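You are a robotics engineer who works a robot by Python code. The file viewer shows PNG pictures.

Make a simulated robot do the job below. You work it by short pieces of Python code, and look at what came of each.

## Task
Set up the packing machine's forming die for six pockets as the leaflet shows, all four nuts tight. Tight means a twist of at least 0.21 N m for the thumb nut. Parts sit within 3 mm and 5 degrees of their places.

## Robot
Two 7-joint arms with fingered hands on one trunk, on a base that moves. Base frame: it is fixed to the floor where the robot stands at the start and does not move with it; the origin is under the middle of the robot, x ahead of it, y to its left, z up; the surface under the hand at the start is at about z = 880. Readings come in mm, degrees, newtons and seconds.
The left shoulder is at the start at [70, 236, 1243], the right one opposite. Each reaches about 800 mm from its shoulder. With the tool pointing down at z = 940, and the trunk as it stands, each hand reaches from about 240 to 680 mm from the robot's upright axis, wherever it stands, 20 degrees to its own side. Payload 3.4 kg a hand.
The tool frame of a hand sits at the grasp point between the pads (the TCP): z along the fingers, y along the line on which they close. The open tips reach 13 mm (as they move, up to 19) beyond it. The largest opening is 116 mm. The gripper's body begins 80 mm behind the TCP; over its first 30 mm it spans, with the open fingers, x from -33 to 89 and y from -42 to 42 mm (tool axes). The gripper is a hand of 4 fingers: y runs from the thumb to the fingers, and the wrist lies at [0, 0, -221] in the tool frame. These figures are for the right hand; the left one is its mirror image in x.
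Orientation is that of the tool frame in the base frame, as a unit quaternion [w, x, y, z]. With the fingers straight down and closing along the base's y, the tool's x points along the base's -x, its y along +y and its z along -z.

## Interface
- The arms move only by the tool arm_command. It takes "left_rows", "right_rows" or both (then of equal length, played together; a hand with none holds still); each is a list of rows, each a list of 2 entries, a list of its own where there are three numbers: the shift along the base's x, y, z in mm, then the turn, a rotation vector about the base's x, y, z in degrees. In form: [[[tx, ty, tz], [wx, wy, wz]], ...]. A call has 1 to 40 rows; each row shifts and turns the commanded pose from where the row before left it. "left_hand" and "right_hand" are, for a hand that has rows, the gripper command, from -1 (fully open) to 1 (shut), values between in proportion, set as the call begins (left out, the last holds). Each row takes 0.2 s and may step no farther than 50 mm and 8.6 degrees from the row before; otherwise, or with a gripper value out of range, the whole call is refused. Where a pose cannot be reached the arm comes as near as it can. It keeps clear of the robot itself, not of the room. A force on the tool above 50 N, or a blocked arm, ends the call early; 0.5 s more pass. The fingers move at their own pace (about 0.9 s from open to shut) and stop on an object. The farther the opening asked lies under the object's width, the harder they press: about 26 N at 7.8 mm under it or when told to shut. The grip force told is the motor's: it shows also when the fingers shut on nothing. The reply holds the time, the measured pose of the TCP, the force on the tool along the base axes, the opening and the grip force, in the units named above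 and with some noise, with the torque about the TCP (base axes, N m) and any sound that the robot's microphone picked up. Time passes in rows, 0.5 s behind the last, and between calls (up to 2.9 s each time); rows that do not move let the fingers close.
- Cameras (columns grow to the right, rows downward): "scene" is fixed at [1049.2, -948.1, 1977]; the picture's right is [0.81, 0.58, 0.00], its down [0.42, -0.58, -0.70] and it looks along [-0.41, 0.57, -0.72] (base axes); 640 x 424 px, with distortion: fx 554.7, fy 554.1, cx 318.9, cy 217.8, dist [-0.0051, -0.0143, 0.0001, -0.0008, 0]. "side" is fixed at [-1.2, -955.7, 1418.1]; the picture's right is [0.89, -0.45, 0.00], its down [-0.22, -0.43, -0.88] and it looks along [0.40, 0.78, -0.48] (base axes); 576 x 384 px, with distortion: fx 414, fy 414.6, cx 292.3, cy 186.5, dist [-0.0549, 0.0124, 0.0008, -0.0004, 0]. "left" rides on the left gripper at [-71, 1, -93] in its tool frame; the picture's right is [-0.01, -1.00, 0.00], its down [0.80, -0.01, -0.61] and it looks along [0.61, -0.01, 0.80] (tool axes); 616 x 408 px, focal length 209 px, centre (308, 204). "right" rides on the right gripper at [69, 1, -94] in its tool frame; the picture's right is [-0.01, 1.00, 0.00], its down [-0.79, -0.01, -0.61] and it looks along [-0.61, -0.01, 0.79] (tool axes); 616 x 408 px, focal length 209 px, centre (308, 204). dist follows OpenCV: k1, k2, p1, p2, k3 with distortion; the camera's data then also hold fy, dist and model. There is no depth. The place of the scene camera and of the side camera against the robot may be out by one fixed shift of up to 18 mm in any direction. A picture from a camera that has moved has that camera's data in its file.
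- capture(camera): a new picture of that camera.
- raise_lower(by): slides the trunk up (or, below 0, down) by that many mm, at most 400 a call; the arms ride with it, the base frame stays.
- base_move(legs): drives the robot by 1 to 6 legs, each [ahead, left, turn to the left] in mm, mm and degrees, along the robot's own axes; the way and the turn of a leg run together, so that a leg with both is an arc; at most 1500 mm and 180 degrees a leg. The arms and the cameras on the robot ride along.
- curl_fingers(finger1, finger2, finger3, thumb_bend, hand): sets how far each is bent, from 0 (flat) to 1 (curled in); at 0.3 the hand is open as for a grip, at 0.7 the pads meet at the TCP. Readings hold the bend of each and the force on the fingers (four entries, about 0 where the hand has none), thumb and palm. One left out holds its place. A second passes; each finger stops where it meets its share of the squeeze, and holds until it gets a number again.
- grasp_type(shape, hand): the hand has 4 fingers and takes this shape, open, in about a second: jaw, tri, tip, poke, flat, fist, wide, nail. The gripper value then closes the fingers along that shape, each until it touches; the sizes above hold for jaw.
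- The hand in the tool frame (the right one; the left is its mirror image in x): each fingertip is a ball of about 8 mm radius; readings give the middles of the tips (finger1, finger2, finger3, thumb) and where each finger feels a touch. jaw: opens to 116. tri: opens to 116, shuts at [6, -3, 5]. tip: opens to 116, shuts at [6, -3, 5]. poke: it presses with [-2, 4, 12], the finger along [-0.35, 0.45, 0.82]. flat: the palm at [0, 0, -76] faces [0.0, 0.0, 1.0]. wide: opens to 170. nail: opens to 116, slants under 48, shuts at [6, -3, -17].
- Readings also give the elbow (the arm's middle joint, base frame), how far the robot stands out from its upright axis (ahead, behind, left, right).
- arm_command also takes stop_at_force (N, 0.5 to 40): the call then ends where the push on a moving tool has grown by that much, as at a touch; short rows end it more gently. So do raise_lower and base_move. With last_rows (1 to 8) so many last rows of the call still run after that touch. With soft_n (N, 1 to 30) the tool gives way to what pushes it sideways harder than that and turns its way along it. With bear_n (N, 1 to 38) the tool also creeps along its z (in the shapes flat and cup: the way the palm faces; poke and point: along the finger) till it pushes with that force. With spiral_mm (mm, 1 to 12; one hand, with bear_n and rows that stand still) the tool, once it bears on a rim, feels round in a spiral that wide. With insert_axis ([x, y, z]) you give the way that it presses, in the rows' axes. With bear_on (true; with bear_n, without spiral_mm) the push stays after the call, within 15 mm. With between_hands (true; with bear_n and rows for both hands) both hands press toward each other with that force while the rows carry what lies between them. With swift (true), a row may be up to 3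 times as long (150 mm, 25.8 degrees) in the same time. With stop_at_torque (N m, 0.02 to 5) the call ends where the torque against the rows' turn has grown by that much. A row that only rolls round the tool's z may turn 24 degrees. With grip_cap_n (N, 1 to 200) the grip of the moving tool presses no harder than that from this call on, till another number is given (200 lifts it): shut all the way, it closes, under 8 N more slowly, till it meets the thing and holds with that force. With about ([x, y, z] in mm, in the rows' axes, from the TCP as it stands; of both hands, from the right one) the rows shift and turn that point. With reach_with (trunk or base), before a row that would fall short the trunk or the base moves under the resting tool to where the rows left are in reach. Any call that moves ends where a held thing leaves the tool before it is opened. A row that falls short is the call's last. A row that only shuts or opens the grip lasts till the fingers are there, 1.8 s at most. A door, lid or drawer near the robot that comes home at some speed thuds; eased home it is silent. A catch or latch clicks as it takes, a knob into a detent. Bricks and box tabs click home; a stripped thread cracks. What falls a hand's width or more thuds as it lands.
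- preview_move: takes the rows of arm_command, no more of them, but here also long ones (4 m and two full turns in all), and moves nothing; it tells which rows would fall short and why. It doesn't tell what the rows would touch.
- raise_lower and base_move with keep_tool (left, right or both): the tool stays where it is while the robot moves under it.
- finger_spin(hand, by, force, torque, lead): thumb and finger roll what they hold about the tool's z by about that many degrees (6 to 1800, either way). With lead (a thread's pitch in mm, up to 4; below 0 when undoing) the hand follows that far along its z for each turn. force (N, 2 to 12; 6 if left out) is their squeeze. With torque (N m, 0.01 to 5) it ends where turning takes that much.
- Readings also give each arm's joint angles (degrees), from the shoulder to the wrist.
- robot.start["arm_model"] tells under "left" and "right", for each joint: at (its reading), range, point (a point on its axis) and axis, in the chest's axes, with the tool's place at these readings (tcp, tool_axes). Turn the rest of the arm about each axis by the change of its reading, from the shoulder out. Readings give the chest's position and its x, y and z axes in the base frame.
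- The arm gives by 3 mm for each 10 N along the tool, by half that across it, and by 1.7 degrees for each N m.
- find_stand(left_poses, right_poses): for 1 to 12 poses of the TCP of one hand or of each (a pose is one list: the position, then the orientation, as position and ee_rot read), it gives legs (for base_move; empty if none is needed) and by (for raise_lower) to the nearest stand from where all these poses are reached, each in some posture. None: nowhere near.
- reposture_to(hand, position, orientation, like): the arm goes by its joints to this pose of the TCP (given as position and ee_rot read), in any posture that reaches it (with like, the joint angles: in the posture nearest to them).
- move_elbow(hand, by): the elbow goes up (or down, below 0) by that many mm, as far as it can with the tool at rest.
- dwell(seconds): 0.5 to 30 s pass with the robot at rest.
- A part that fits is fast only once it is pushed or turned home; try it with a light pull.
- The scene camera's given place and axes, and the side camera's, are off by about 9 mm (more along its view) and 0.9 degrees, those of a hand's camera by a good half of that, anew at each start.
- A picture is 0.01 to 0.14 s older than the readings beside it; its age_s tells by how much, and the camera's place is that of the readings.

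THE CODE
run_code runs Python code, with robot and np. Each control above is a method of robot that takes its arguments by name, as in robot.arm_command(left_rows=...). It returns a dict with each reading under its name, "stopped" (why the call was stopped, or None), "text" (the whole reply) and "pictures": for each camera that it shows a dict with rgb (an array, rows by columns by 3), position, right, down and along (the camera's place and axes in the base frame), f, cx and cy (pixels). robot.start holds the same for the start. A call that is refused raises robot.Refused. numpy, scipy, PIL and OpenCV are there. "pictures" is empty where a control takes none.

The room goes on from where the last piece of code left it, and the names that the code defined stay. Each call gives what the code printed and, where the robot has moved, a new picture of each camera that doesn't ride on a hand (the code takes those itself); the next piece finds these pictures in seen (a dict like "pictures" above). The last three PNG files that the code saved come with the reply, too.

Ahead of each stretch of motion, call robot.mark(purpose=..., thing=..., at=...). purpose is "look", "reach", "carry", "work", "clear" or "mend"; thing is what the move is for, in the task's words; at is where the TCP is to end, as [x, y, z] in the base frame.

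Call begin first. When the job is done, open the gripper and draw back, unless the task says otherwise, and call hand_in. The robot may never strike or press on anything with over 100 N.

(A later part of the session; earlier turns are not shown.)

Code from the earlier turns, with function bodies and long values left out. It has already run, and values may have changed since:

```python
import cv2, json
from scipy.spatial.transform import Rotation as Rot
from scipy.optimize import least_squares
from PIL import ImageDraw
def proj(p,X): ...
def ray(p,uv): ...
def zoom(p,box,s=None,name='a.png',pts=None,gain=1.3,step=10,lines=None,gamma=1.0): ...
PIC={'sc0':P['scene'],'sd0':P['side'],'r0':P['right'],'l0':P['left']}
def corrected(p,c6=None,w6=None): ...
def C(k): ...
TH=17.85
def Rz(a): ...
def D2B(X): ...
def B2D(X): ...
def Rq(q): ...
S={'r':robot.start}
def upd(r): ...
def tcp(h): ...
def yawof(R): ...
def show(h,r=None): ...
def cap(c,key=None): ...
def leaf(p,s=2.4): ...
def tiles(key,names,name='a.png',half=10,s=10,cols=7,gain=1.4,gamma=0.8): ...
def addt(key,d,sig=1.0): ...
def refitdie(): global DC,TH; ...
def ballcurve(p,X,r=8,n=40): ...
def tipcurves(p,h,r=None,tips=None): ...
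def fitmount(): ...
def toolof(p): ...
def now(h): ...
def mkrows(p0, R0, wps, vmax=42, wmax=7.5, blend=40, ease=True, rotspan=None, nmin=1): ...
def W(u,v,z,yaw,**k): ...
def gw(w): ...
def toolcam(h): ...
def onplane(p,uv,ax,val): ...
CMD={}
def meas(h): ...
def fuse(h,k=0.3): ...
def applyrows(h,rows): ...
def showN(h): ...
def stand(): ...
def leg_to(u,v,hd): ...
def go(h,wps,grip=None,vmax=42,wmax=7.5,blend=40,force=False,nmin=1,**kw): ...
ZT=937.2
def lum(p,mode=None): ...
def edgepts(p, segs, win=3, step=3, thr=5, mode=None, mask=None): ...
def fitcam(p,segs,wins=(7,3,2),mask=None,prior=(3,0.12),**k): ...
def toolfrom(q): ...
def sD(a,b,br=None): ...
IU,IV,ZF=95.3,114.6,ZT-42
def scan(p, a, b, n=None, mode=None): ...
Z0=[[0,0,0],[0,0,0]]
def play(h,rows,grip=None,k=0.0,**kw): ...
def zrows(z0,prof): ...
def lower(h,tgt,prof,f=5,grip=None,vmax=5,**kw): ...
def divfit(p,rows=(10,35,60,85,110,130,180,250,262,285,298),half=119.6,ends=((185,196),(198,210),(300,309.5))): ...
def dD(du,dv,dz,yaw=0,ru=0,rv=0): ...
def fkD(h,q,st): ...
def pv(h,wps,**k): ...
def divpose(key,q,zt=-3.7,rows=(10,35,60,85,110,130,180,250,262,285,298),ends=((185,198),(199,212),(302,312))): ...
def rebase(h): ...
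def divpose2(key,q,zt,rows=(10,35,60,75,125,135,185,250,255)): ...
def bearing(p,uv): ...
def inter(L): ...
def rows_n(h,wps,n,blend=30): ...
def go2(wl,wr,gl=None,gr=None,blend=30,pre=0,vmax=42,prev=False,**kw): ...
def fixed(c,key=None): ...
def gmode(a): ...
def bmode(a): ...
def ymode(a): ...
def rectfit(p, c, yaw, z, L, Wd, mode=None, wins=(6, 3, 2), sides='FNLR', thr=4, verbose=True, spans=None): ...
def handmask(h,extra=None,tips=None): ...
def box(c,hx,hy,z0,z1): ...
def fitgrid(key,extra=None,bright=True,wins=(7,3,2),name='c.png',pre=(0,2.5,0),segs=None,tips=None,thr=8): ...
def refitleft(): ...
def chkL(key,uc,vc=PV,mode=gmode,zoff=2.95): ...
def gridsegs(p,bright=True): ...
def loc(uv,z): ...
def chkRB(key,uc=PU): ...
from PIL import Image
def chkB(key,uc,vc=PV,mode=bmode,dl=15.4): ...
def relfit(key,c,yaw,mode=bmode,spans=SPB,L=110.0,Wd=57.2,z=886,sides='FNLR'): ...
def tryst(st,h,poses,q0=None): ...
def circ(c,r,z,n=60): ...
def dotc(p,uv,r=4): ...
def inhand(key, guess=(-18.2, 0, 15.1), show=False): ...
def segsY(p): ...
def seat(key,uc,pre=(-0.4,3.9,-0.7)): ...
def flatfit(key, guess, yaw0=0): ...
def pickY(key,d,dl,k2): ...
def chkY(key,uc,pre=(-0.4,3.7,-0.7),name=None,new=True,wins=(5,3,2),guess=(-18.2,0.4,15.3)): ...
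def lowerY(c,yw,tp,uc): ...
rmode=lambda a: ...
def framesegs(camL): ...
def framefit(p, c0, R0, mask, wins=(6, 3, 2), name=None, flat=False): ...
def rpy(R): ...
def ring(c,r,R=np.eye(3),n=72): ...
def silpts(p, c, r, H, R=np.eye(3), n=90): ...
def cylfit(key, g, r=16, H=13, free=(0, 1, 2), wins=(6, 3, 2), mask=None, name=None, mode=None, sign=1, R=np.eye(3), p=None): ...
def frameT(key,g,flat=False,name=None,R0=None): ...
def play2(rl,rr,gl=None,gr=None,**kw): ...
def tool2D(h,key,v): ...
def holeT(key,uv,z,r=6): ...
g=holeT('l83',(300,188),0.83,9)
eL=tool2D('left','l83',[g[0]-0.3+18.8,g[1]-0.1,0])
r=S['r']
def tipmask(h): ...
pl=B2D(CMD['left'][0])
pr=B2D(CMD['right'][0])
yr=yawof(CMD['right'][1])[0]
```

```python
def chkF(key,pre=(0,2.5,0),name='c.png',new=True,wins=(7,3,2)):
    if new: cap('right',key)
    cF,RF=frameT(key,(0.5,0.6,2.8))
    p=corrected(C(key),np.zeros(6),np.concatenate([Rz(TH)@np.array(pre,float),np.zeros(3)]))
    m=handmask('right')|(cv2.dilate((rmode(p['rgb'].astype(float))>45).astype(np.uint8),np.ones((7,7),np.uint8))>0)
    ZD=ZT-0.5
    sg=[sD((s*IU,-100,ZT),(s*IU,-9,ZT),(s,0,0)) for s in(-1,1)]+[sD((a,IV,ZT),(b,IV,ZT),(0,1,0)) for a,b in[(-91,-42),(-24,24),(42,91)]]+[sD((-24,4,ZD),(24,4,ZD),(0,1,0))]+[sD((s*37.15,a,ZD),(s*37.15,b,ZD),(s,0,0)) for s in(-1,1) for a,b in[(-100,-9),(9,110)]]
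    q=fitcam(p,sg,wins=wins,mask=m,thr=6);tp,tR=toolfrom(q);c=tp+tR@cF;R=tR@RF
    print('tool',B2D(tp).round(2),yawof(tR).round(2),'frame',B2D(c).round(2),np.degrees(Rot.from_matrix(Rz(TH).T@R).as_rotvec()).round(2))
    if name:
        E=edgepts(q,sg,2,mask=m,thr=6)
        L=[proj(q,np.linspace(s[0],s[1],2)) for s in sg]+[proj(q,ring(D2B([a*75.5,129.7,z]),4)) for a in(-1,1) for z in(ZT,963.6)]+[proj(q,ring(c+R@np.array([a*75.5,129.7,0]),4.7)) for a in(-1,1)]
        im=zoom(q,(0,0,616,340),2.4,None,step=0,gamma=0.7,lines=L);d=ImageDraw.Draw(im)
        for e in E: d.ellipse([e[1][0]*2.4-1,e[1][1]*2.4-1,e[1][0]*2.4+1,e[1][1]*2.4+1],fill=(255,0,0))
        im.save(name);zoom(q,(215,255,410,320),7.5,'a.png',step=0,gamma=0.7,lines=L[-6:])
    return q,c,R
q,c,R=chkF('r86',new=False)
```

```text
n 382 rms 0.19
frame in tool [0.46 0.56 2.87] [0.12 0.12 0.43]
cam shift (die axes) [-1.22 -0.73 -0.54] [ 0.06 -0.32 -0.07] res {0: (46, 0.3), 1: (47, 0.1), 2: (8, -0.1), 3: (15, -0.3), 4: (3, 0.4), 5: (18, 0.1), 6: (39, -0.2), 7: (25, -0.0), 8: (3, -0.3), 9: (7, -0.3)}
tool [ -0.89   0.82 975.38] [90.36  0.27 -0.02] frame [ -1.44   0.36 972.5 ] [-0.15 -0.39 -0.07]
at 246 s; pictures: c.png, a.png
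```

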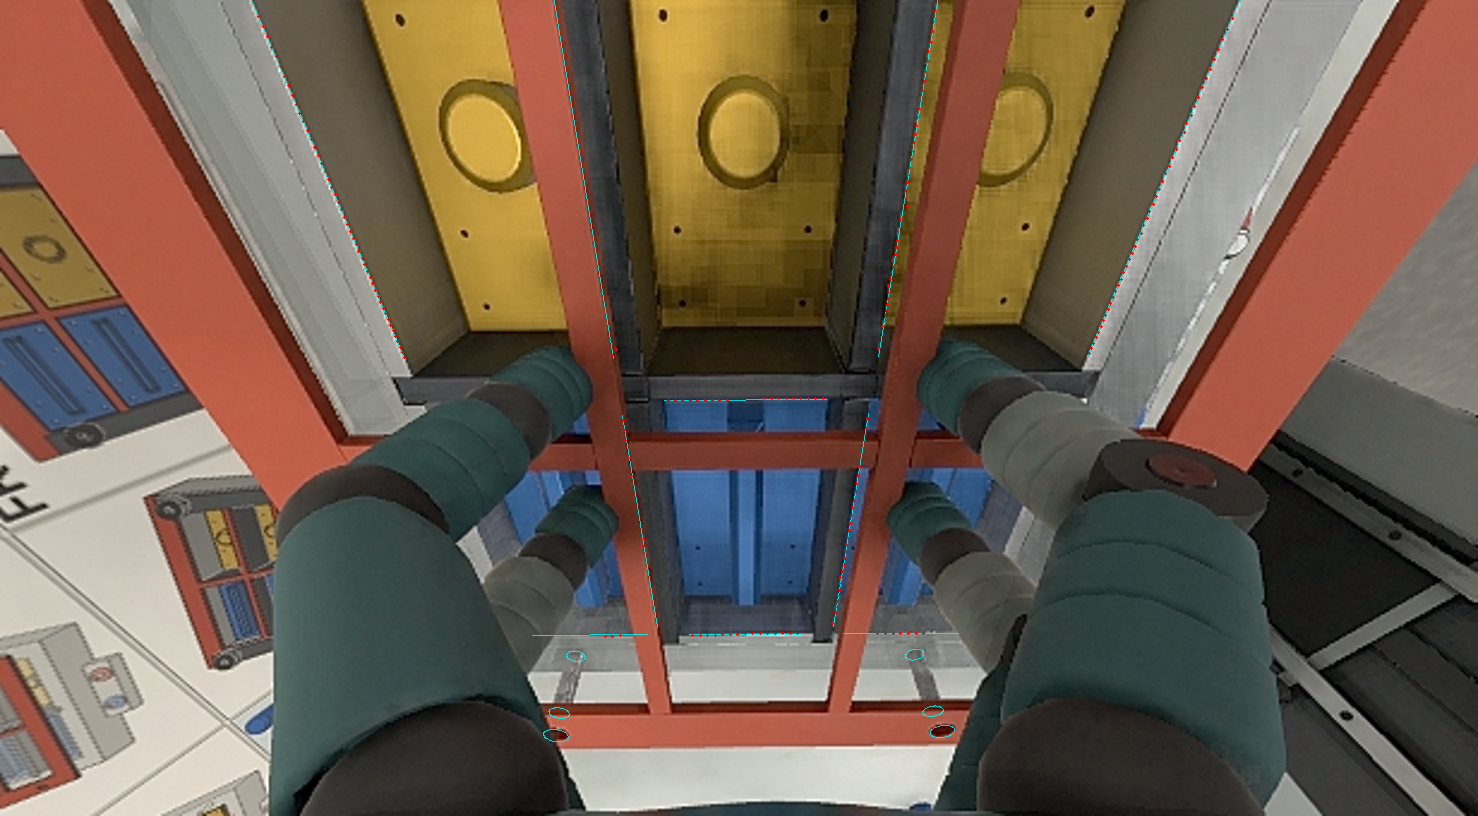

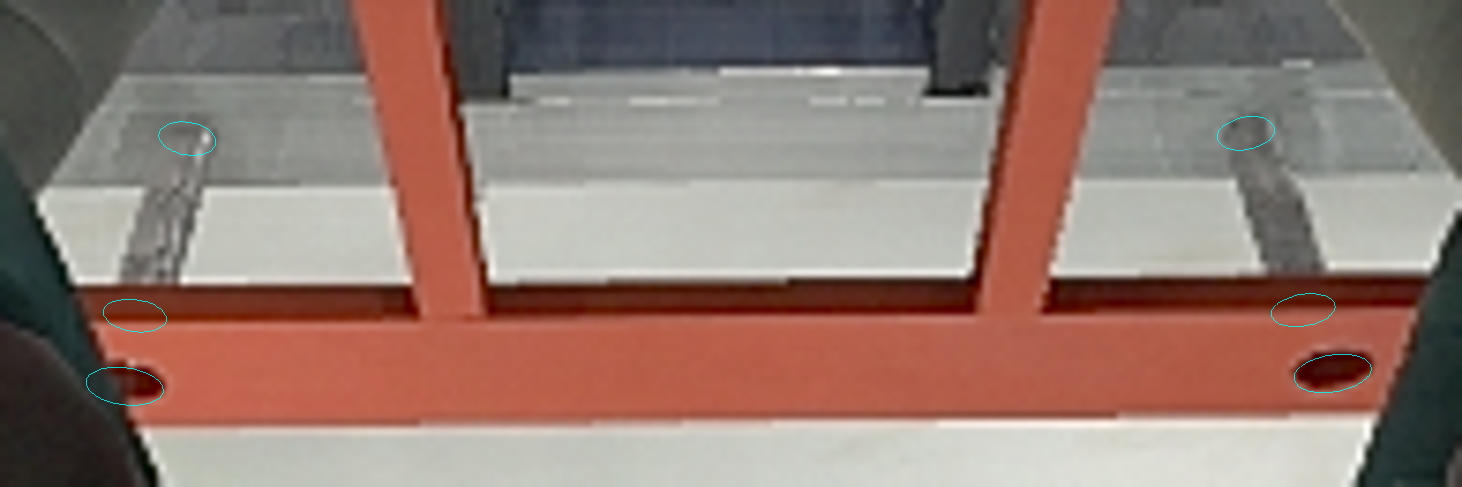

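```python
play2([Z0,Z0],[dD(1.5,-0.35,-1.3,0.05,0.1,0.2),dD(0,0,-1.3)],gl=gw(8))
print(S['r']['left_finger forces'])
q,c,R=chkF('r87',pre=(-0.8,2,-0.5))
```

```text
left t 246.9 D [ 130.1  431.  1004.3] est [ 130.   430.3 1004.8] yaw/tilt [90.16 -0.08 -0.13] F [-0.8 -0.1 -0.8] T [ 0.04 -0.05  0.04] w 21.1 g 5.4 q [75, 110, -80, 131, -89, 84, 43] stop None
right t 246.9 D [  0.8  -2.7 973.7] est [  0.7  -2.1 973.4] yaw/tilt [90.41 -0.07 -0.11] F [ 0.2 -0.3 -3.4] T [-0.01  0.03 -0.03] w 67.4 g 17.7 q [71, 27, -82, 122, -105, 99, 73] stop None
[6.7, 0.0, 0.0, 0.0, 6.3, 0.0]
n 406 rms 0.2
frame in tool [0.46 0.6  2.88] [0.13 0.12 0.41]
cam shift (die axes) [-0.14  0.46  0.13] [ 0.1  -0.3   0.03] res {0: (47, 0.3), 1: (47, 0.1), 2: (7, -0.2), 3: (15, -0.1), 4: (3, 0.3), 5: (19, 0.1), 6: (44, -0.3), 7: (16, -0.1), 8: (6, 0.9), 9: (8, -1.0)}
tool [  0.38  -0.1  973.46] [90.44  0.23 -0.01] frame [ -0.2   -0.57 970.58] [-0.13 -0.36  0.03]
at 247 s; pictures: scene, side, c.png, a.png
```

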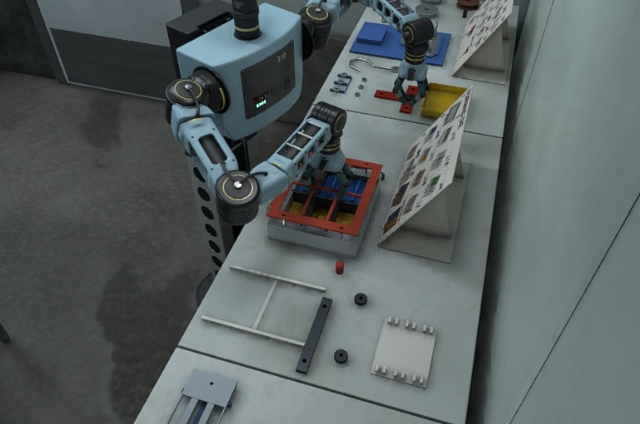

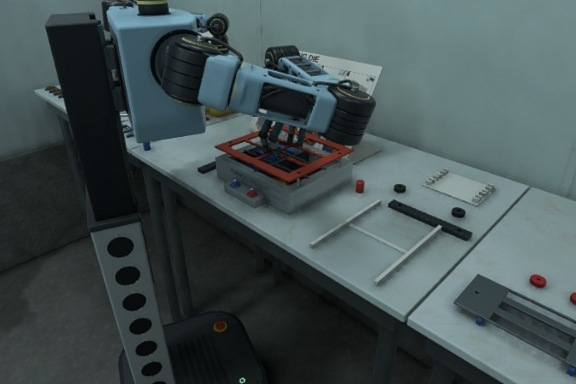

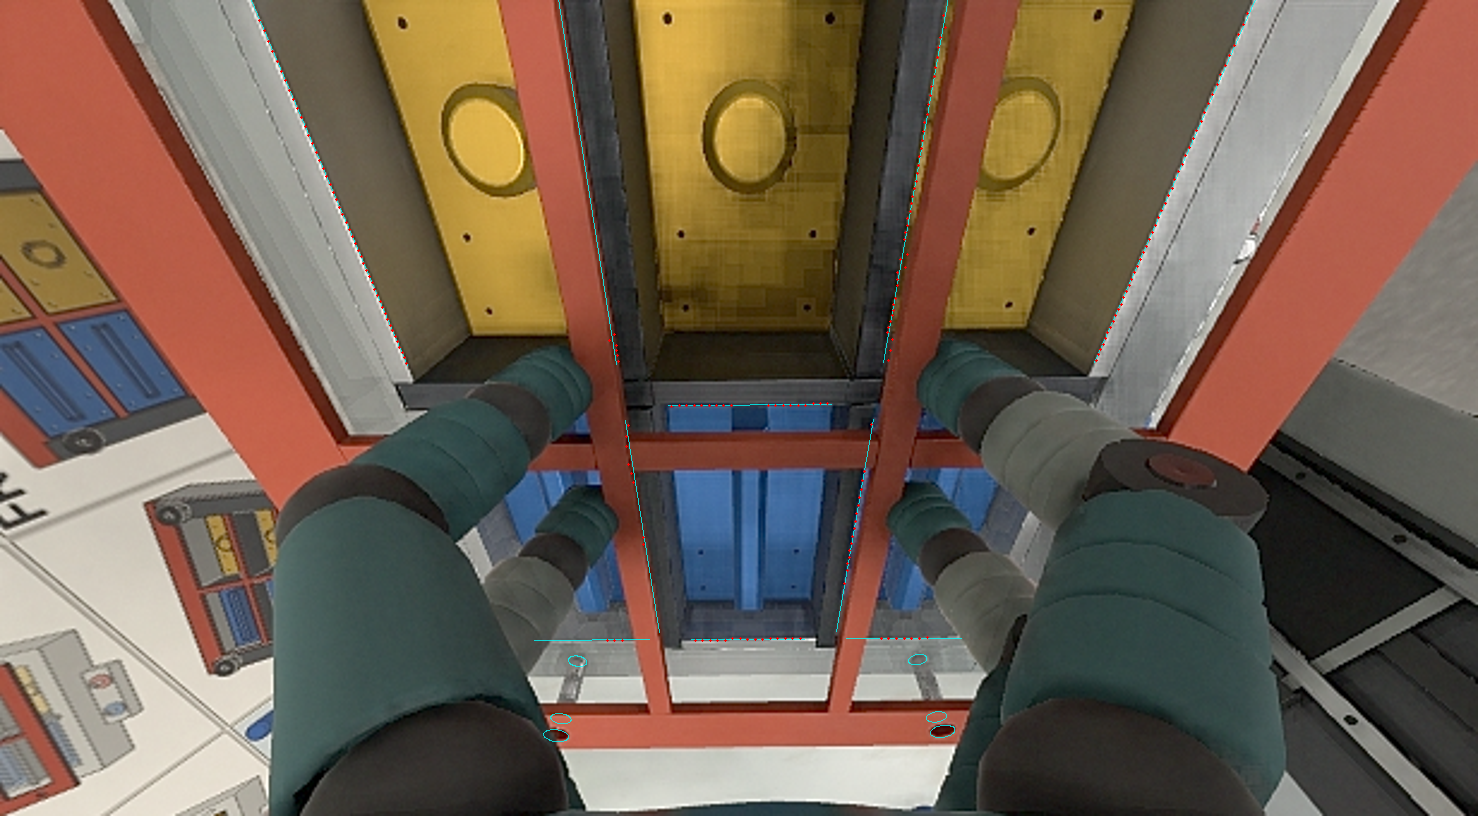

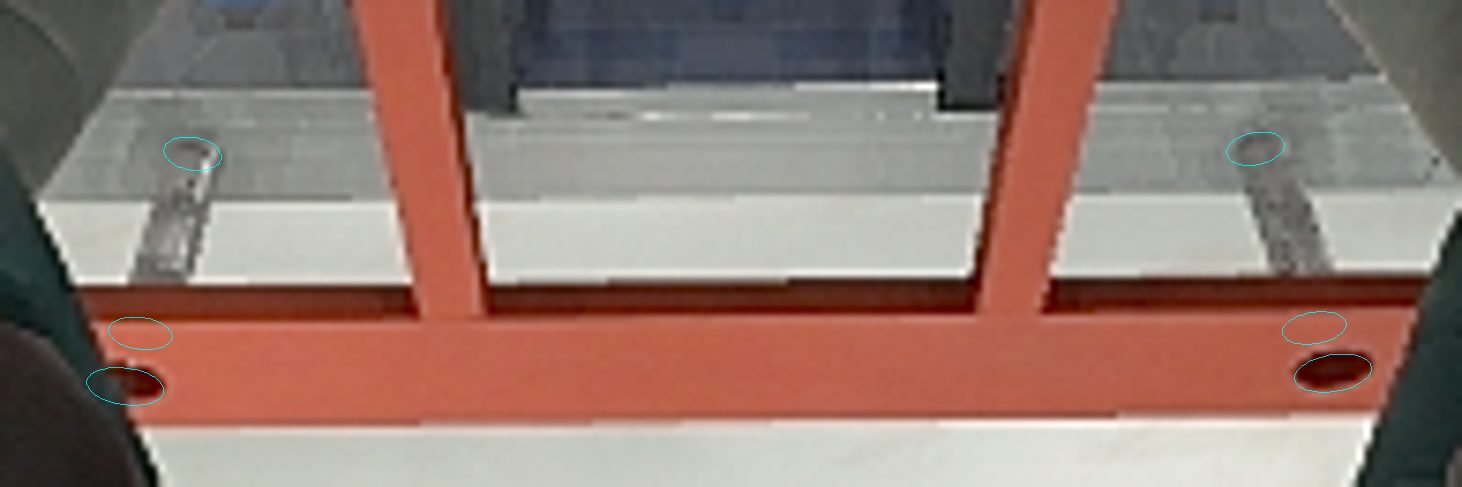

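```python
play('right',[dD(0.15,0.5,-0.8)]+zrows(969.8,[(963.5,0.9),(944,3.3),(940.5,1.2)]),stop_at_force=3.5)
q,c,R=chkF('r88',pre=(-0.6,2.4,-0.3))
print(S['r']['left_finger forces'])
```

```text
right t 250.6 D [  1.5  -2.8 944.8] est [  0.9  -1.6 943.3] yaw/tilt [90.47 -0.03 -0.13] F [ 1.3  0.  -1.2] T [-0.02  0.02 -0.02] w 67.4 g 17.8 q [69, 27, -85, 121, -109, 96, 72] stop None
n 416 rms 0.2
frame in tool [0.42 0.52 2.86] [ 0.01 -0.17  0.43]
cam shift (die axes) [-0.24  1.35  0.42] [ 0.07 -0.01 -0.06] res {0: (19, 0.0), 1: (39, 0.1), 3: (2, -0.0)}
tool [  0.71   1.11 945.  ] [90.41 -0.02 -0.06] frame [  0.2    0.68 942.14] [ 0.12  0.01 -0.02]
[6.7, 0.0, 0.0, 0.0, 6.3, 0.0]
at 251 s; pictures: scene, side, c.png, a.png
```

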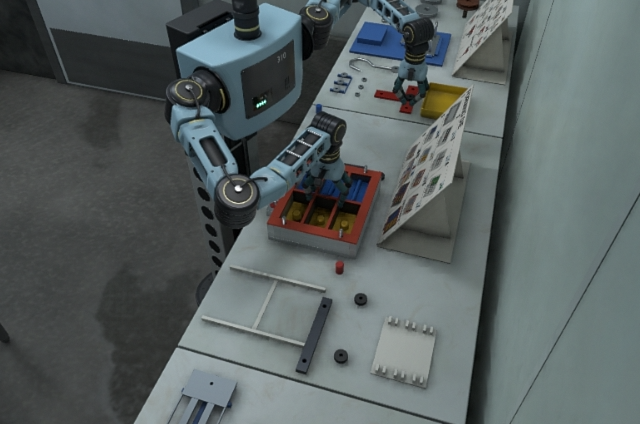

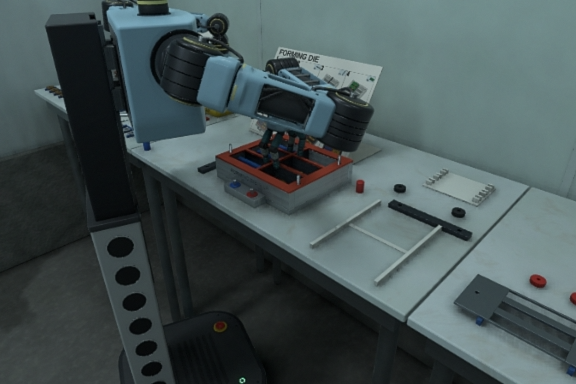

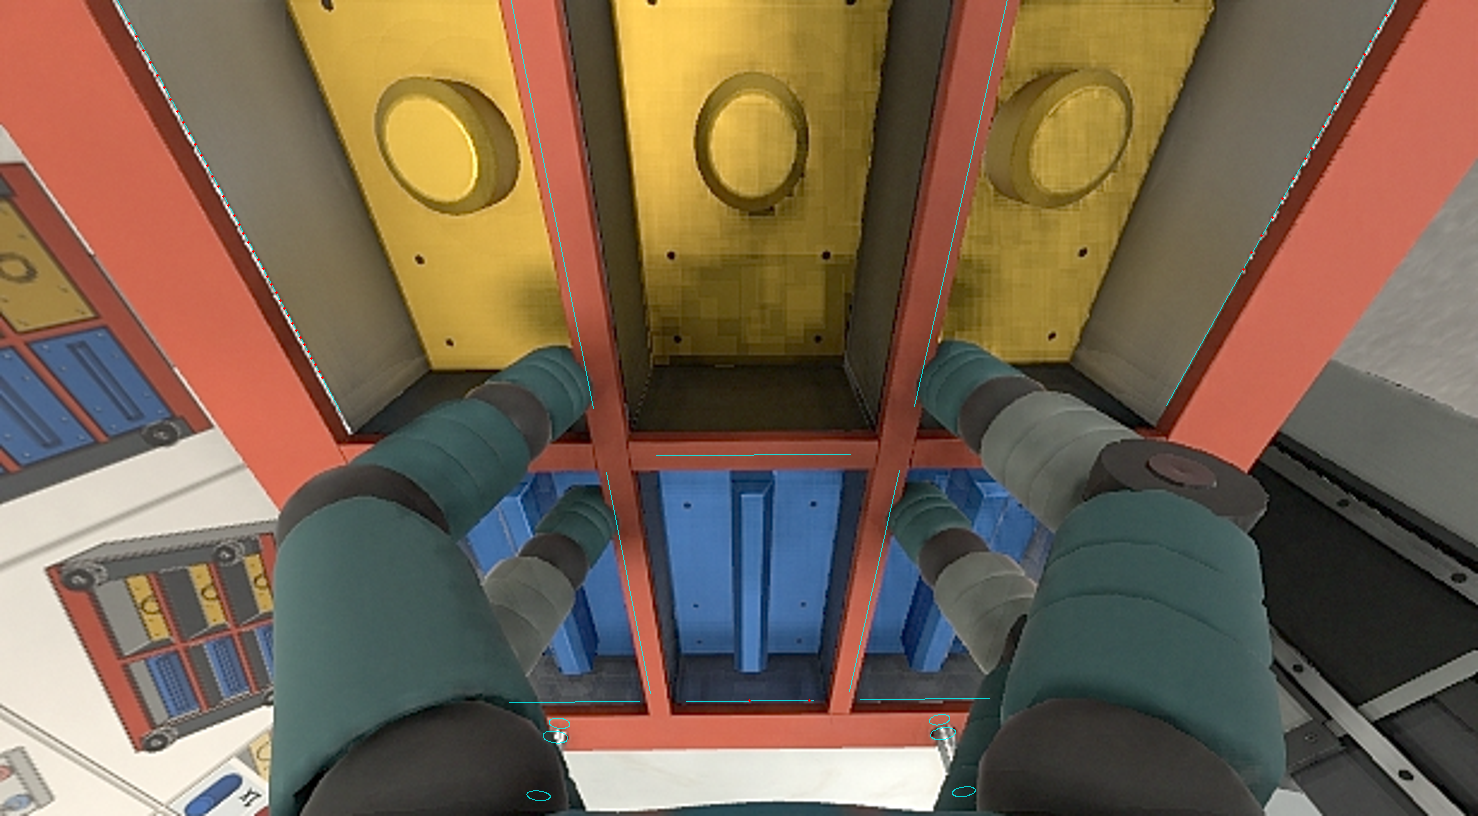

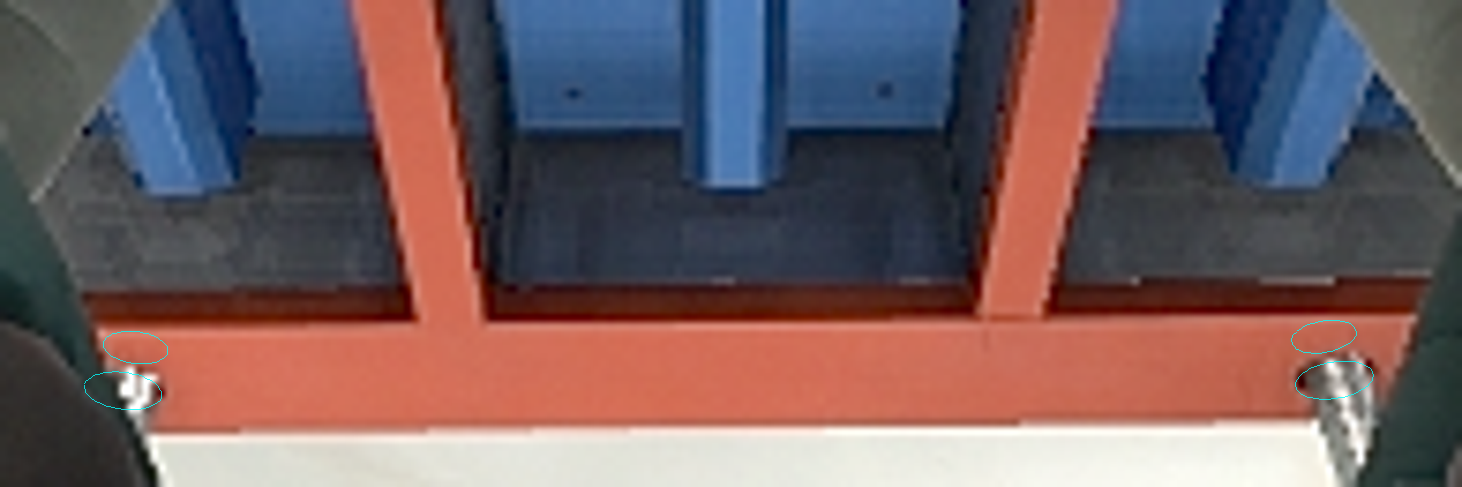

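```python
robot.mark(purpose='clear',thing='red frame',at=D2B([1,-2,965]).round(0).tolist())
play('right',[Z0,Z0,dD(0,0,8),dD(0,0,14)],grip=gw(86))
robot.mark(purpose='reach',thing='left clamp bar',at=D2B([-31,215,893]).round(0).tolist())
go('right',[W(-3,20,995,97),W(-31,215,990,176),W(-31,217,960,182),W(-31,217,935,182)],grip=gw(70),blend=22,wmax=8.2)
cap('right','r89');Image.fromarray(np.clip((PIC['r89']['rgb']/255.)**0.7*300,0,255).astype(np.uint8)).resize((1232,816)).save('b.png')
p=fixed('scene','s89');zoom(p,(255,120,400,265),name='a.png',step=0,gamma=0.8)
```

```text
right t 252.6 D [  1.8  -2.5 965.3] est [  0.9  -1.6 965.3] yaw/tilt [90.37 -0.05 -0.18] F [0.5 0.3 0.3] T [ 0.04 -0.05  0.02] w 88.0 g 0.1 q [70, 27, -82, 122, -106, 98, 72] stop None
right t 255.9 D [-30.9 216.8 935.8] est [-31.  216.9 935.2] yaw/tilt [-177.95   -0.11   -0.12] F [ 0.2  0.3 -0.2] T [-0.   -0.01 -0.02] w 70.4 g 0.1 q [75, -17, -97, 96, -104, 89, 1] stop None
at 256 s; pictures: scene, side, b.png, a.png
```

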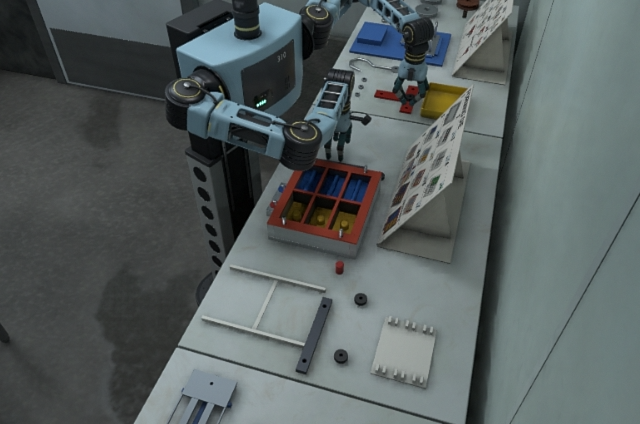

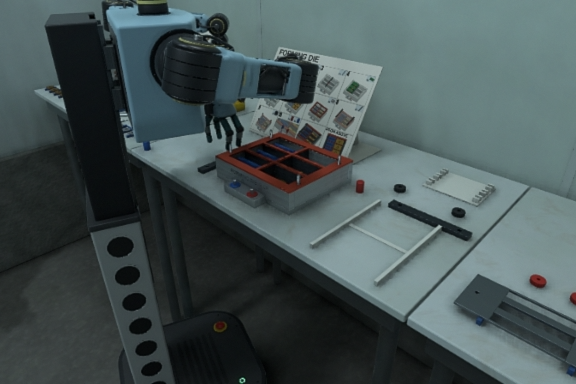

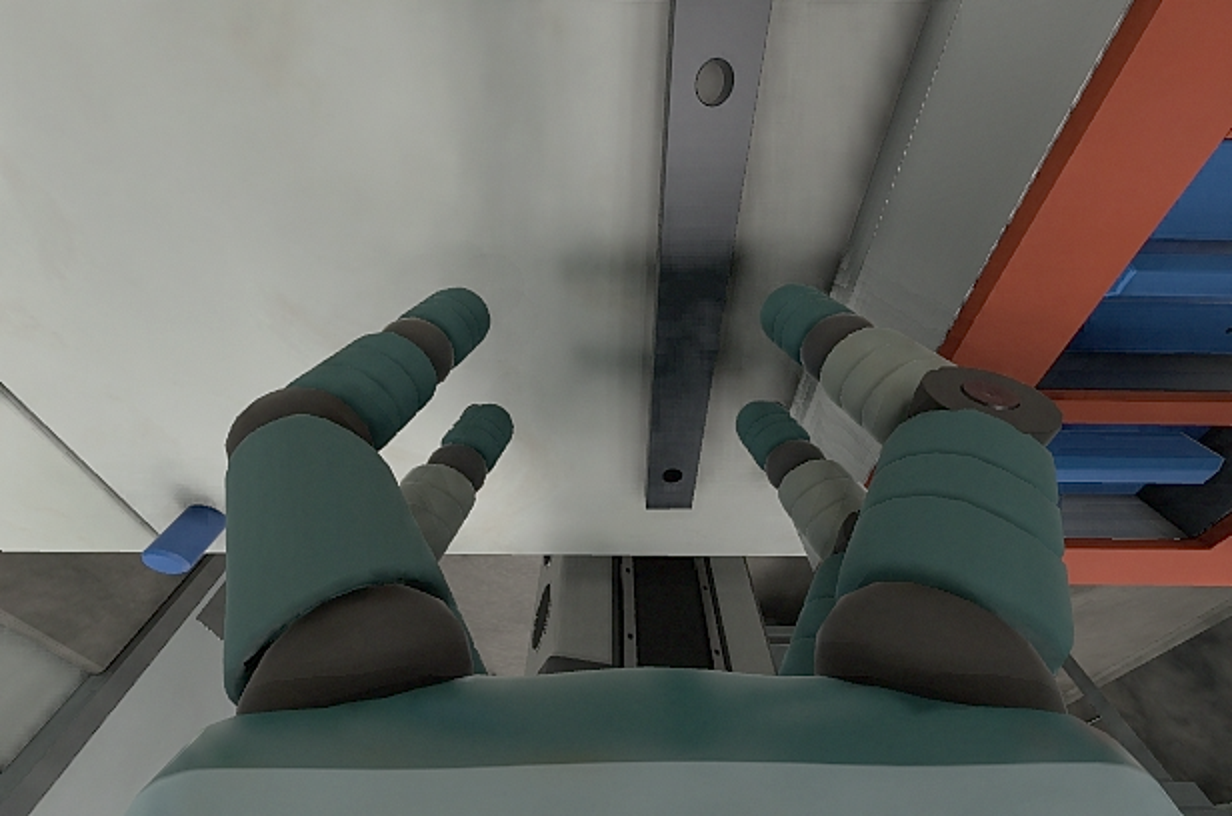

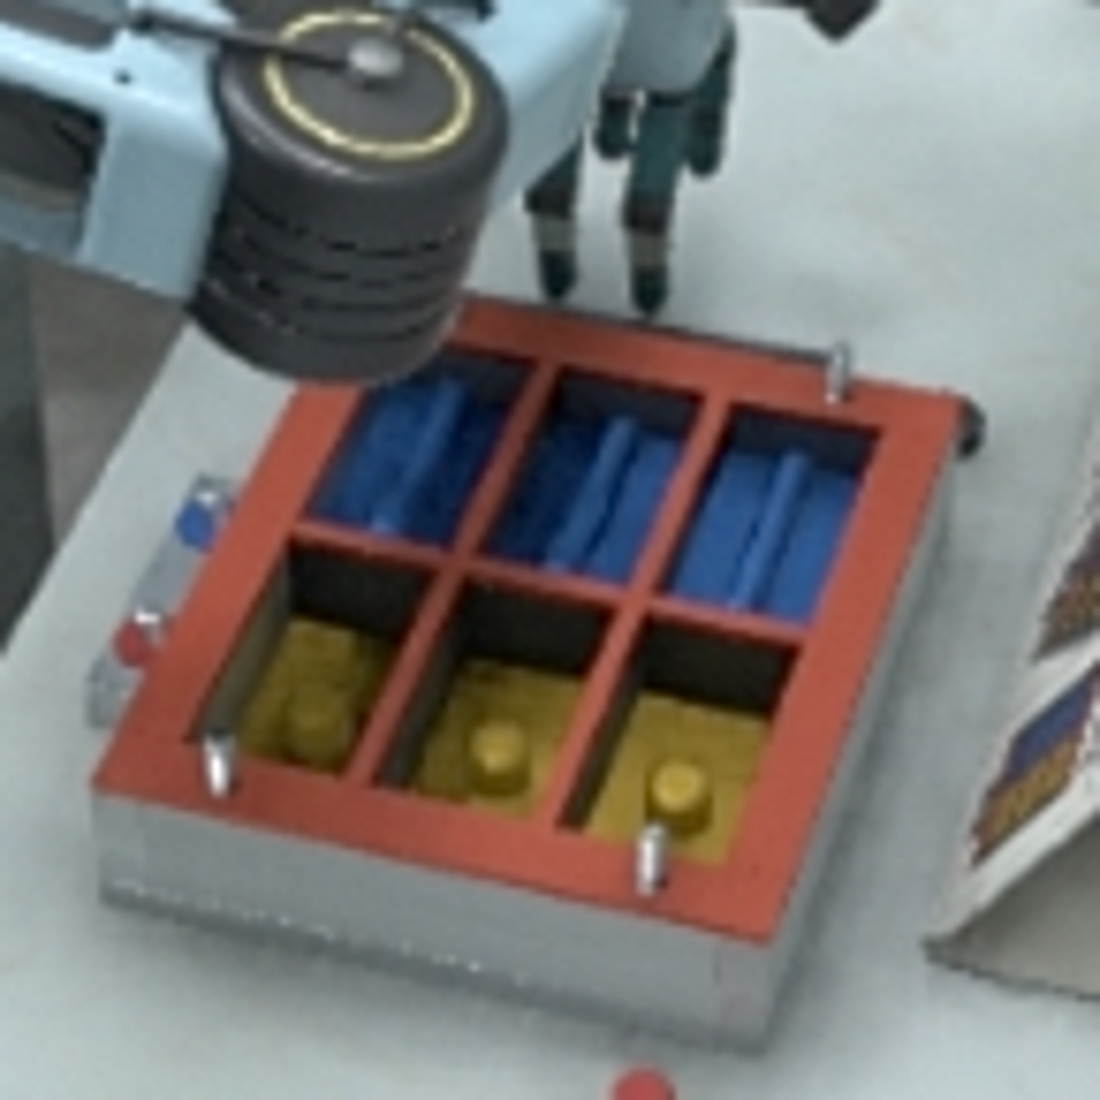

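```python
tc=toolcam('right');tc['rgb']=PIC['r89']['rgb']
def onz(tc,uv,z): d_=ray(tc,np.array(uv,float));return tc['position']+d_*(z-tc['position'][2])/d_[2]
def onx(tc,uv,x): d_=ray(tc,np.array(uv,float));return tc['position']+d_*(x-tc['position'][0])/d_[0]
zt=935.8-890
print('holes',onz(tc,(357.3,41),zt).round(1),onz(tc,dotc(tc,np.array([336,238.]),4),zt).round(1))
print('bar edges',[onz(tc,u,zt).round(1) for u in[(338,2),(386.5,2),(324,254),(346,254)]])
print('frame edge',[onz(tc,u,935.8-941.2).round(1) for u in[(580,1),(478,178)]])
for x in(26,30):print('disc',[onx(tc,u,x).round(1) for u in[(531,208),(494,197)]])
print('tips',S['r']['right_fingertips'])
zoom(tc,(420,150,560,260),8,'a.png',step=10,gamma=0.6)
```

```text
holes [66.9 24.7 45.8] [-83.5  23.9  45.8]
bar edges [array([82.1, 13.2, 45.8]), array([81.9, 37.1, 45.8]), array([-107.1,   12.7,   45.8]), array([-107.6,   35.6,   45.8])]
frame edge [array([75.3, 83.7, -5.4]), array([11.5, 82. , -5.4])]
disc [array([ 26. ,  63.2, -47.6]), array([ 26. ,  56.4, -41.8])]
disc [array([ 30. ,  56.4, -52.5]), array([ 30. ,  50.4, -47.3])]
tips [[19.1, 43.3, 4.7], [-19.2, 43.3, 4.7], [-19.2, -42.8, 4.6], [19.8, -41.8, 5.4]]
at 256 s; pictures: a.png
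```

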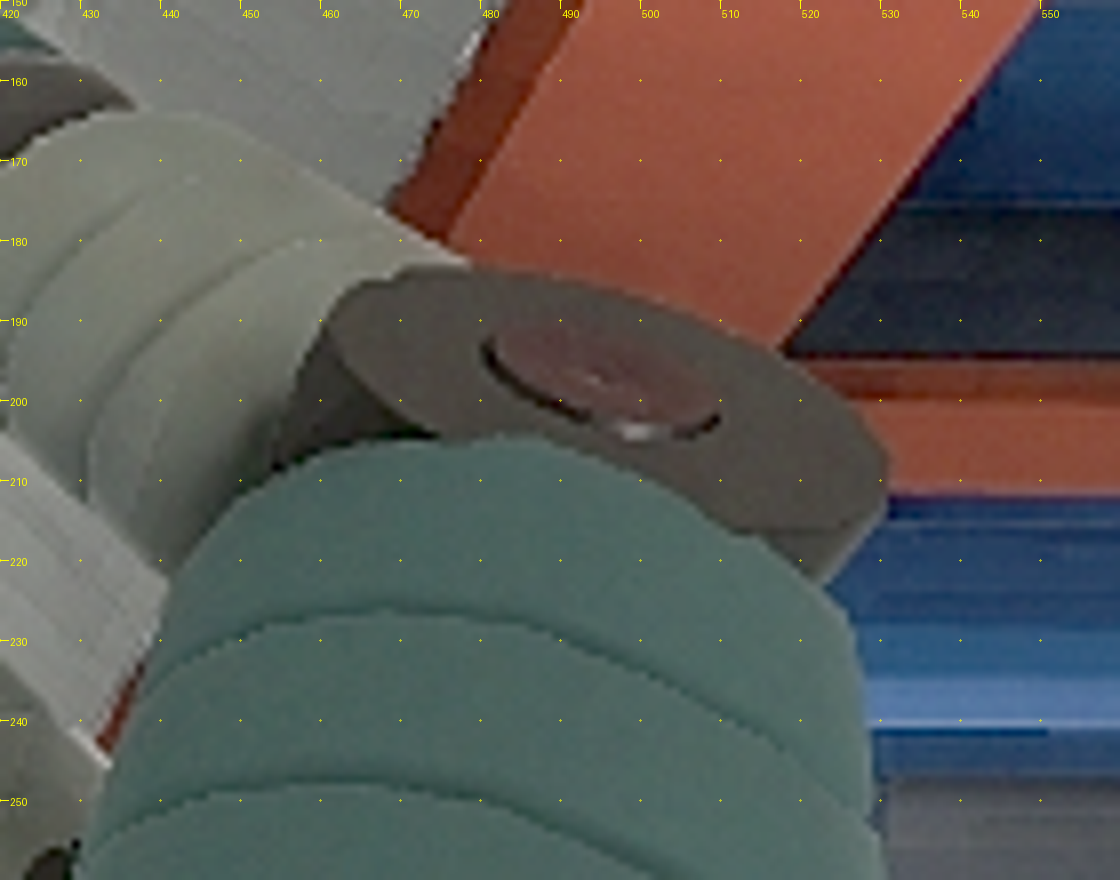

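```python
e=tool2D('right','r89',[0,11.5,0]);print(e)
play('right',[dD(e[0]*0.5,e[1]*0.5,-3),dD(e[0]*0.5,e[1]*0.5,-3,-0.2)]+zrows(929.8,[(896,4.9),(892.2,1.3)]),grip=gw(60),stop_at_force=2.5)
cap('right','r90');Image.fromarray(np.clip((PIC['r90']['rgb']/255.)**0.7*300,0,255).astype(np.uint8)).resize((1232,816)).save('b.png')
print(S['r']['right_finger forces'])
```

```text
[  0.41219372 -11.49258651   0.02348614]
right t 259.0 D [-27.8 203.8 892.1] est [-30.6 205.5 891.6] yaw/tilt [-178.1     0.02   -0.07] F [0.5 0.4 0.5] T [-0.01  0.01  0.04] w 59.4 g 0.1 q [72, -15, -102, 95, -108, 84, 0] stop None
[0.1, 0.5, 0.4, 0.1, 0.0, 0.0]
at 259 s; pictures: scene, side, b.png
```

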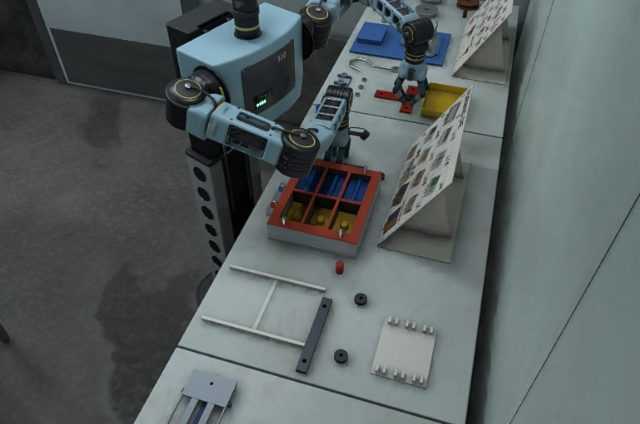

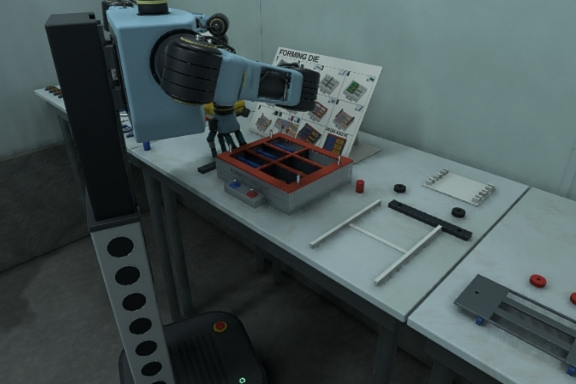

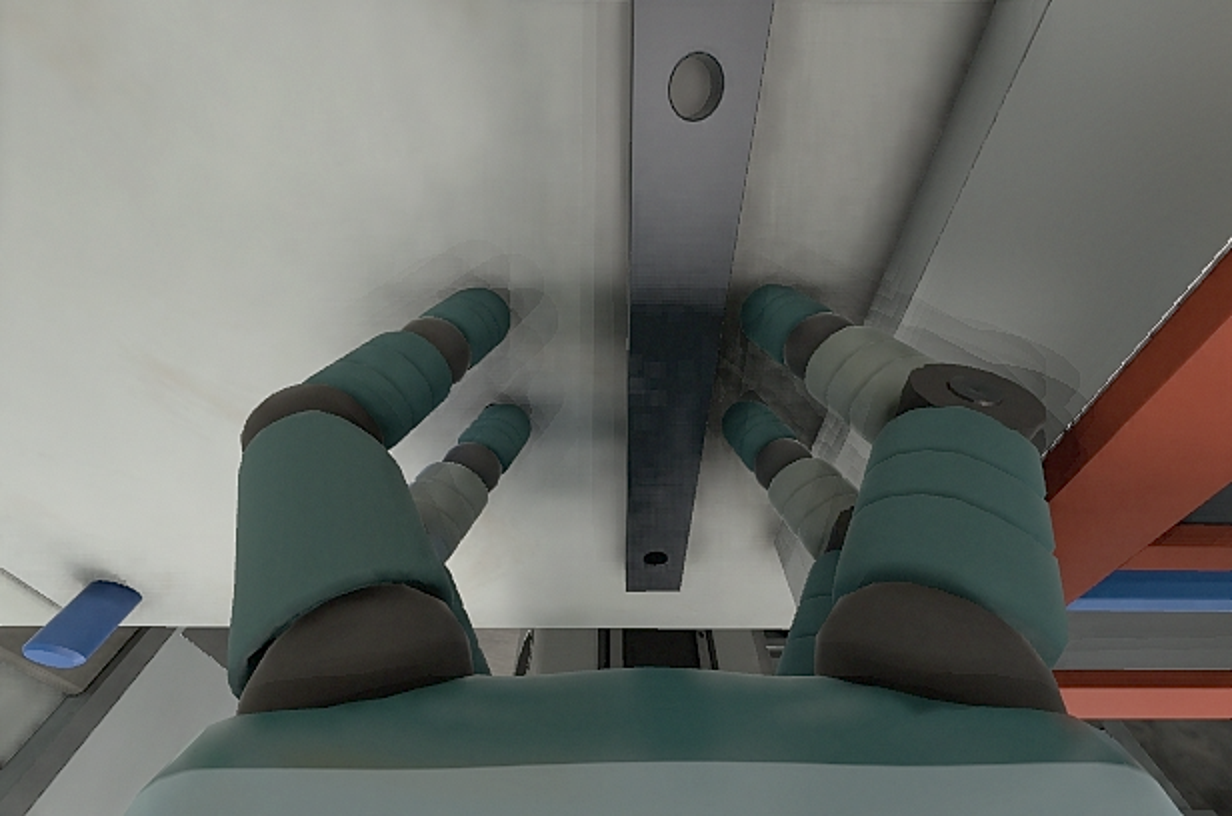

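```python
play('right',[Z0,Z0,Z0],grip=gw(10),grip_cap_n=20)
r=S['r'];print(r['right_fingertips'],r['right_finger forces'])
cap('right','r91');Image.fromarray(np.clip((PIC['r91']['rgb']/255.)**0.7*300,0,255).astype(np.uint8)).resize((1232,816)).save('b.png')
```

```text
right t 260.6 D [-28.2 203.7 891.7] est [-30.6 205.5 891.6] yaw/tilt [-178.08   -0.02   -0.13] F [-0.2 -0.6  1.3] T [-0.03  0.02 -0.01] w 21.6 g 19.7 q [72, -15, -102, 95, -108, 84, 0] stop None
[[19.5, 19.1, 3.7], [-19.6, 18.3, 3.5], [-19.5, -15.2, 3.9], [19.8, -14.3, 2.5]] [17.1, 18.2, 16.7, 0.0, 17.4, 0.0]
at 261 s; pictures: scene, side, b.png
```

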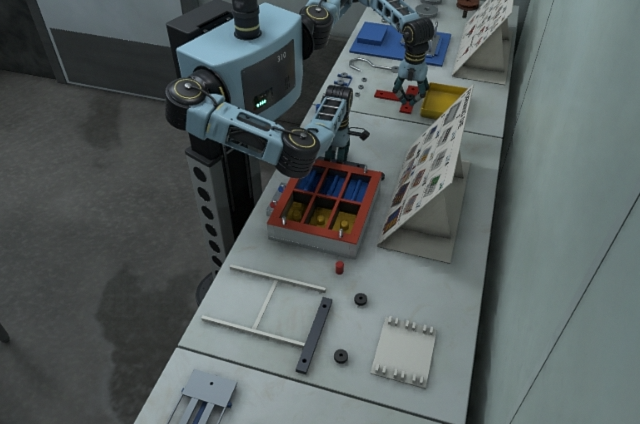

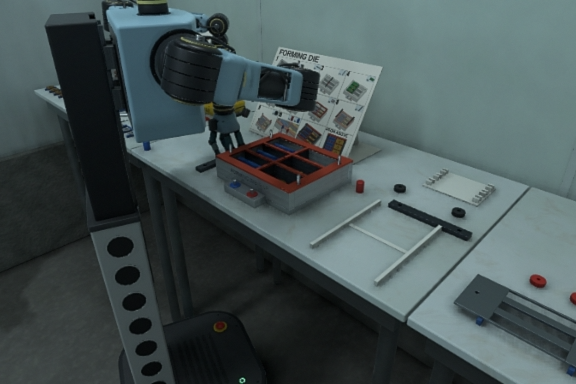

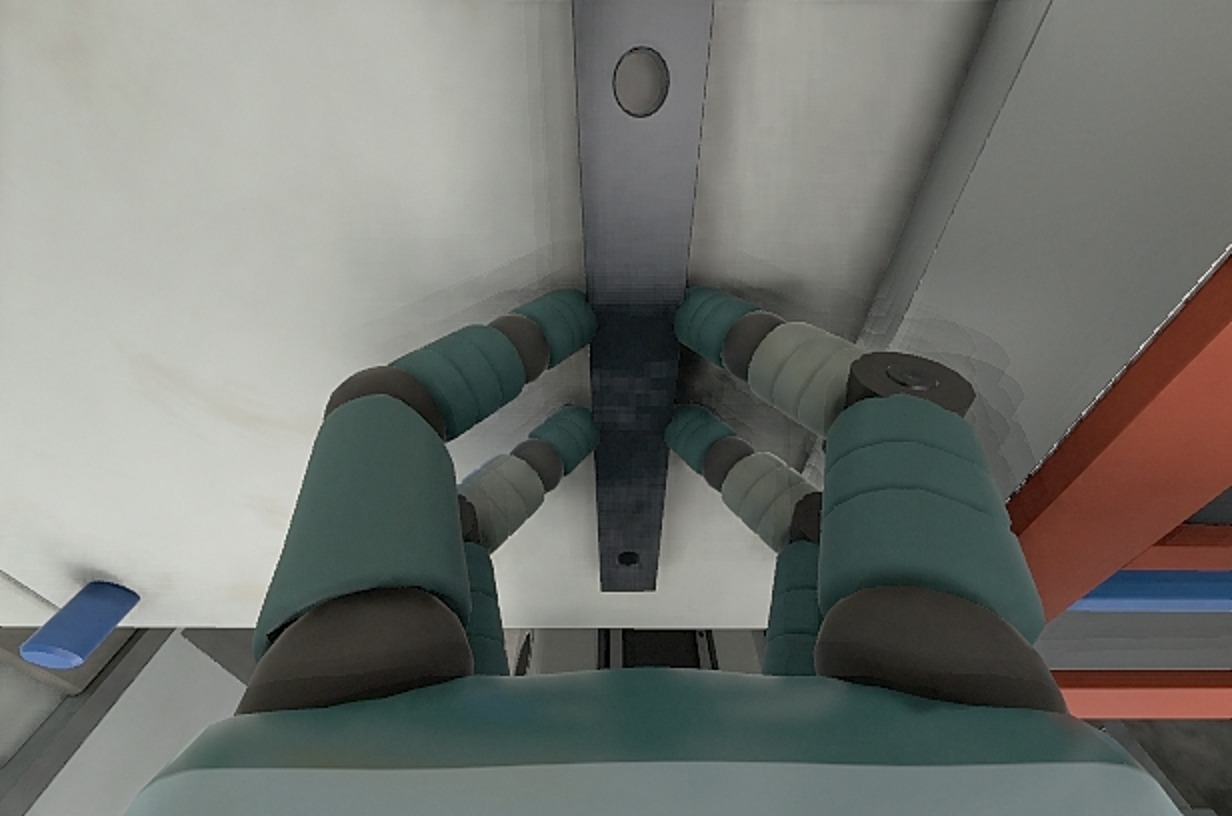

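```python
def circpts(p,c,r,R=np.eye(3),win=3,n=36,sign=None,thr=3,mode=None):
    a=np.linspace(0,2*np.pi,n,endpoint=False);e=np.stack([np.cos(a),np.sin(a),0*a],-1)@R.T;t=np.cross(e,R[:,2])
    E=edgepts(p,[(c+e[i]*r-t[i]*.1,c+e[i]*r+t[i]*.1,None if sign is None else sign*e[i]) for i in range(n)],win,thr=thr,mode=mode)
    K=np.array([q[3] for q in E]);return e[K],np.array([q[1] for q in E]),np.array([q[2] for q in E])
def circfit(p,c,r,R=np.eye(3),wins=(3,1.5),sign=None,freer=True,mode=None):
    x=np.array([0,0,r],float)
    for w in wins:
        e,U,N=circpts(p,c+R[:,:2]@x[:2],x[2],R,w,sign=sign,mode=mode)
        s=least_squares(lambda y:np.concatenate([((proj(p,c+R[:,:2]@y[:2]+e*y[2])-U)*N).sum(1)/0.3,[(y[2]-r)/(1 if freer else 0.01)]]),x,loss='cauchy');x=s.x
    return c+R[:,:2]@x[:2],x[2]
def barT(key,z=2.0,g1=(67.5,2),g2=(-83.5,2),name=None):
    tc=toolcam('right');tc['rgb']=PIC[key]['rgb']
    u2=dotc(tc,proj(tc,np.array([*g2,z])),4);h2=onz(tc,u2,z)
    h1,r1=circfit(tc,np.array([*g1,z]),4.9,sign=1);
    print('holes',h1.round(2),round(r1,2),h2.round(2),'dist',np.linalg.norm(h1-h2).round(2))
    if name:
        a=zoom(tc,(290,10,350,70),10,None,step=0,gamma=0.6,lines=[proj(tc,ring(h1,r1))]);b=zoom(tc,(285,250,345,310),10,None,step=0,gamma=0.6,lines=[proj(tc,ring(h2,r1))])
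        im=Image.new('RGB',(1200,600));im.paste(a,(0,0));im.paste(b,(600,0));im.save(name)
    return h1,h2
print(onz(tc,(320.5,41),2.0),onz(tc,(314,279),2.0))
h1,h2=barT('r91',2.0,onz(tc,(320.5,41),2.0)[:2],onz(tc,(314,279),2.0)[:2],name='a.png')
```

```text
[66.48554759  2.62478148  2.        ] [-84.50172751   0.96495789   2.        ]
holes [66.26  2.64  2.  ] 5.26 [-84.71   1.13   2.  ] dist 150.98
at 261 s; pictures: a.png
```

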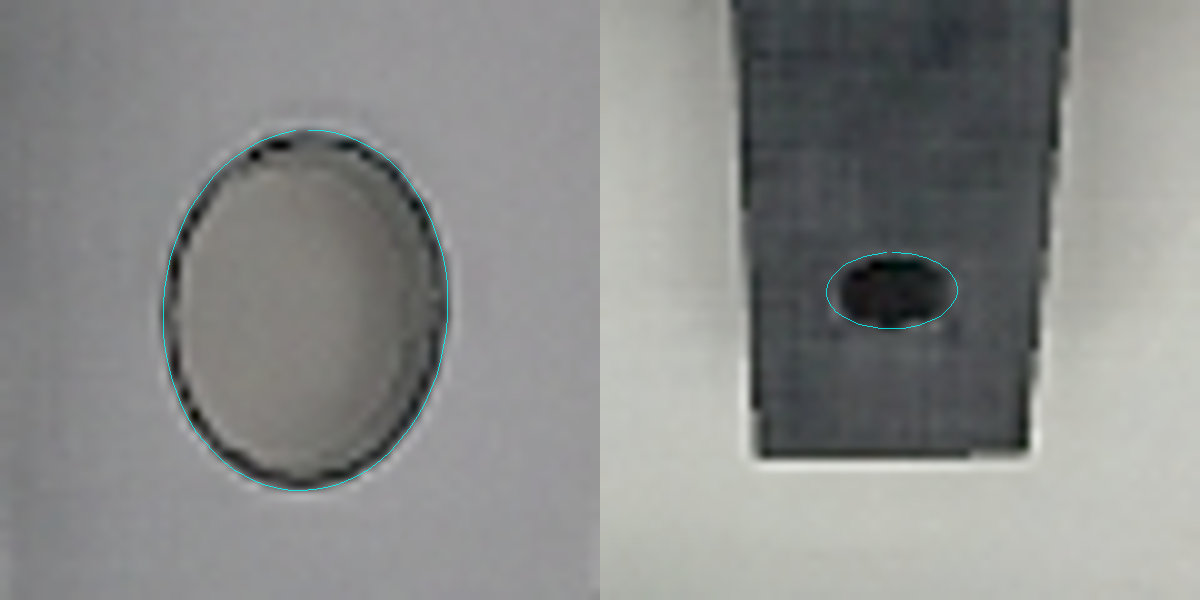

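```python
robot.mark(purpose='carry',thing='left clamp bar onto the left studs',at=D2B([9,131.6,954]).round(0).tolist())
pr=B2D(CMD['right'][0])
go('right',[W(pr[0],pr[1]+3,960,181.9),W(-20,195,993,181.5),W(7,131.5,993,180.6),W(7.5,131,983,180.6)],blend=18,vmax=34)
cap('right','r92');Image.fromarray(np.clip((PIC['r92']['rgb']/255.)**0.7*300,0,255).astype(np.uint8)).resize((1232,816)).save('b.png')
h1,h2=barT('r92',2.0,h1[:2],h2[:2],name='a.png')
```

```text
right t 262.6 D [  8.4 132.5 984.3] est [  7.8 131.5 983.4] yaw/tilt [-179.41   -0.17   -0.03] F [-0.6  0.4 -1.5] T [-0.03 -0.04 -0.04] w 21.6 g 19.9 q [80, -1, -89, 105, -99, 94, -5] stop None
holes [66.3   2.68  2.  ] 5.28 [-84.58   1.35   2.  ] dist 150.88
at 263 s; pictures: scene, side, b.png, a.png
```

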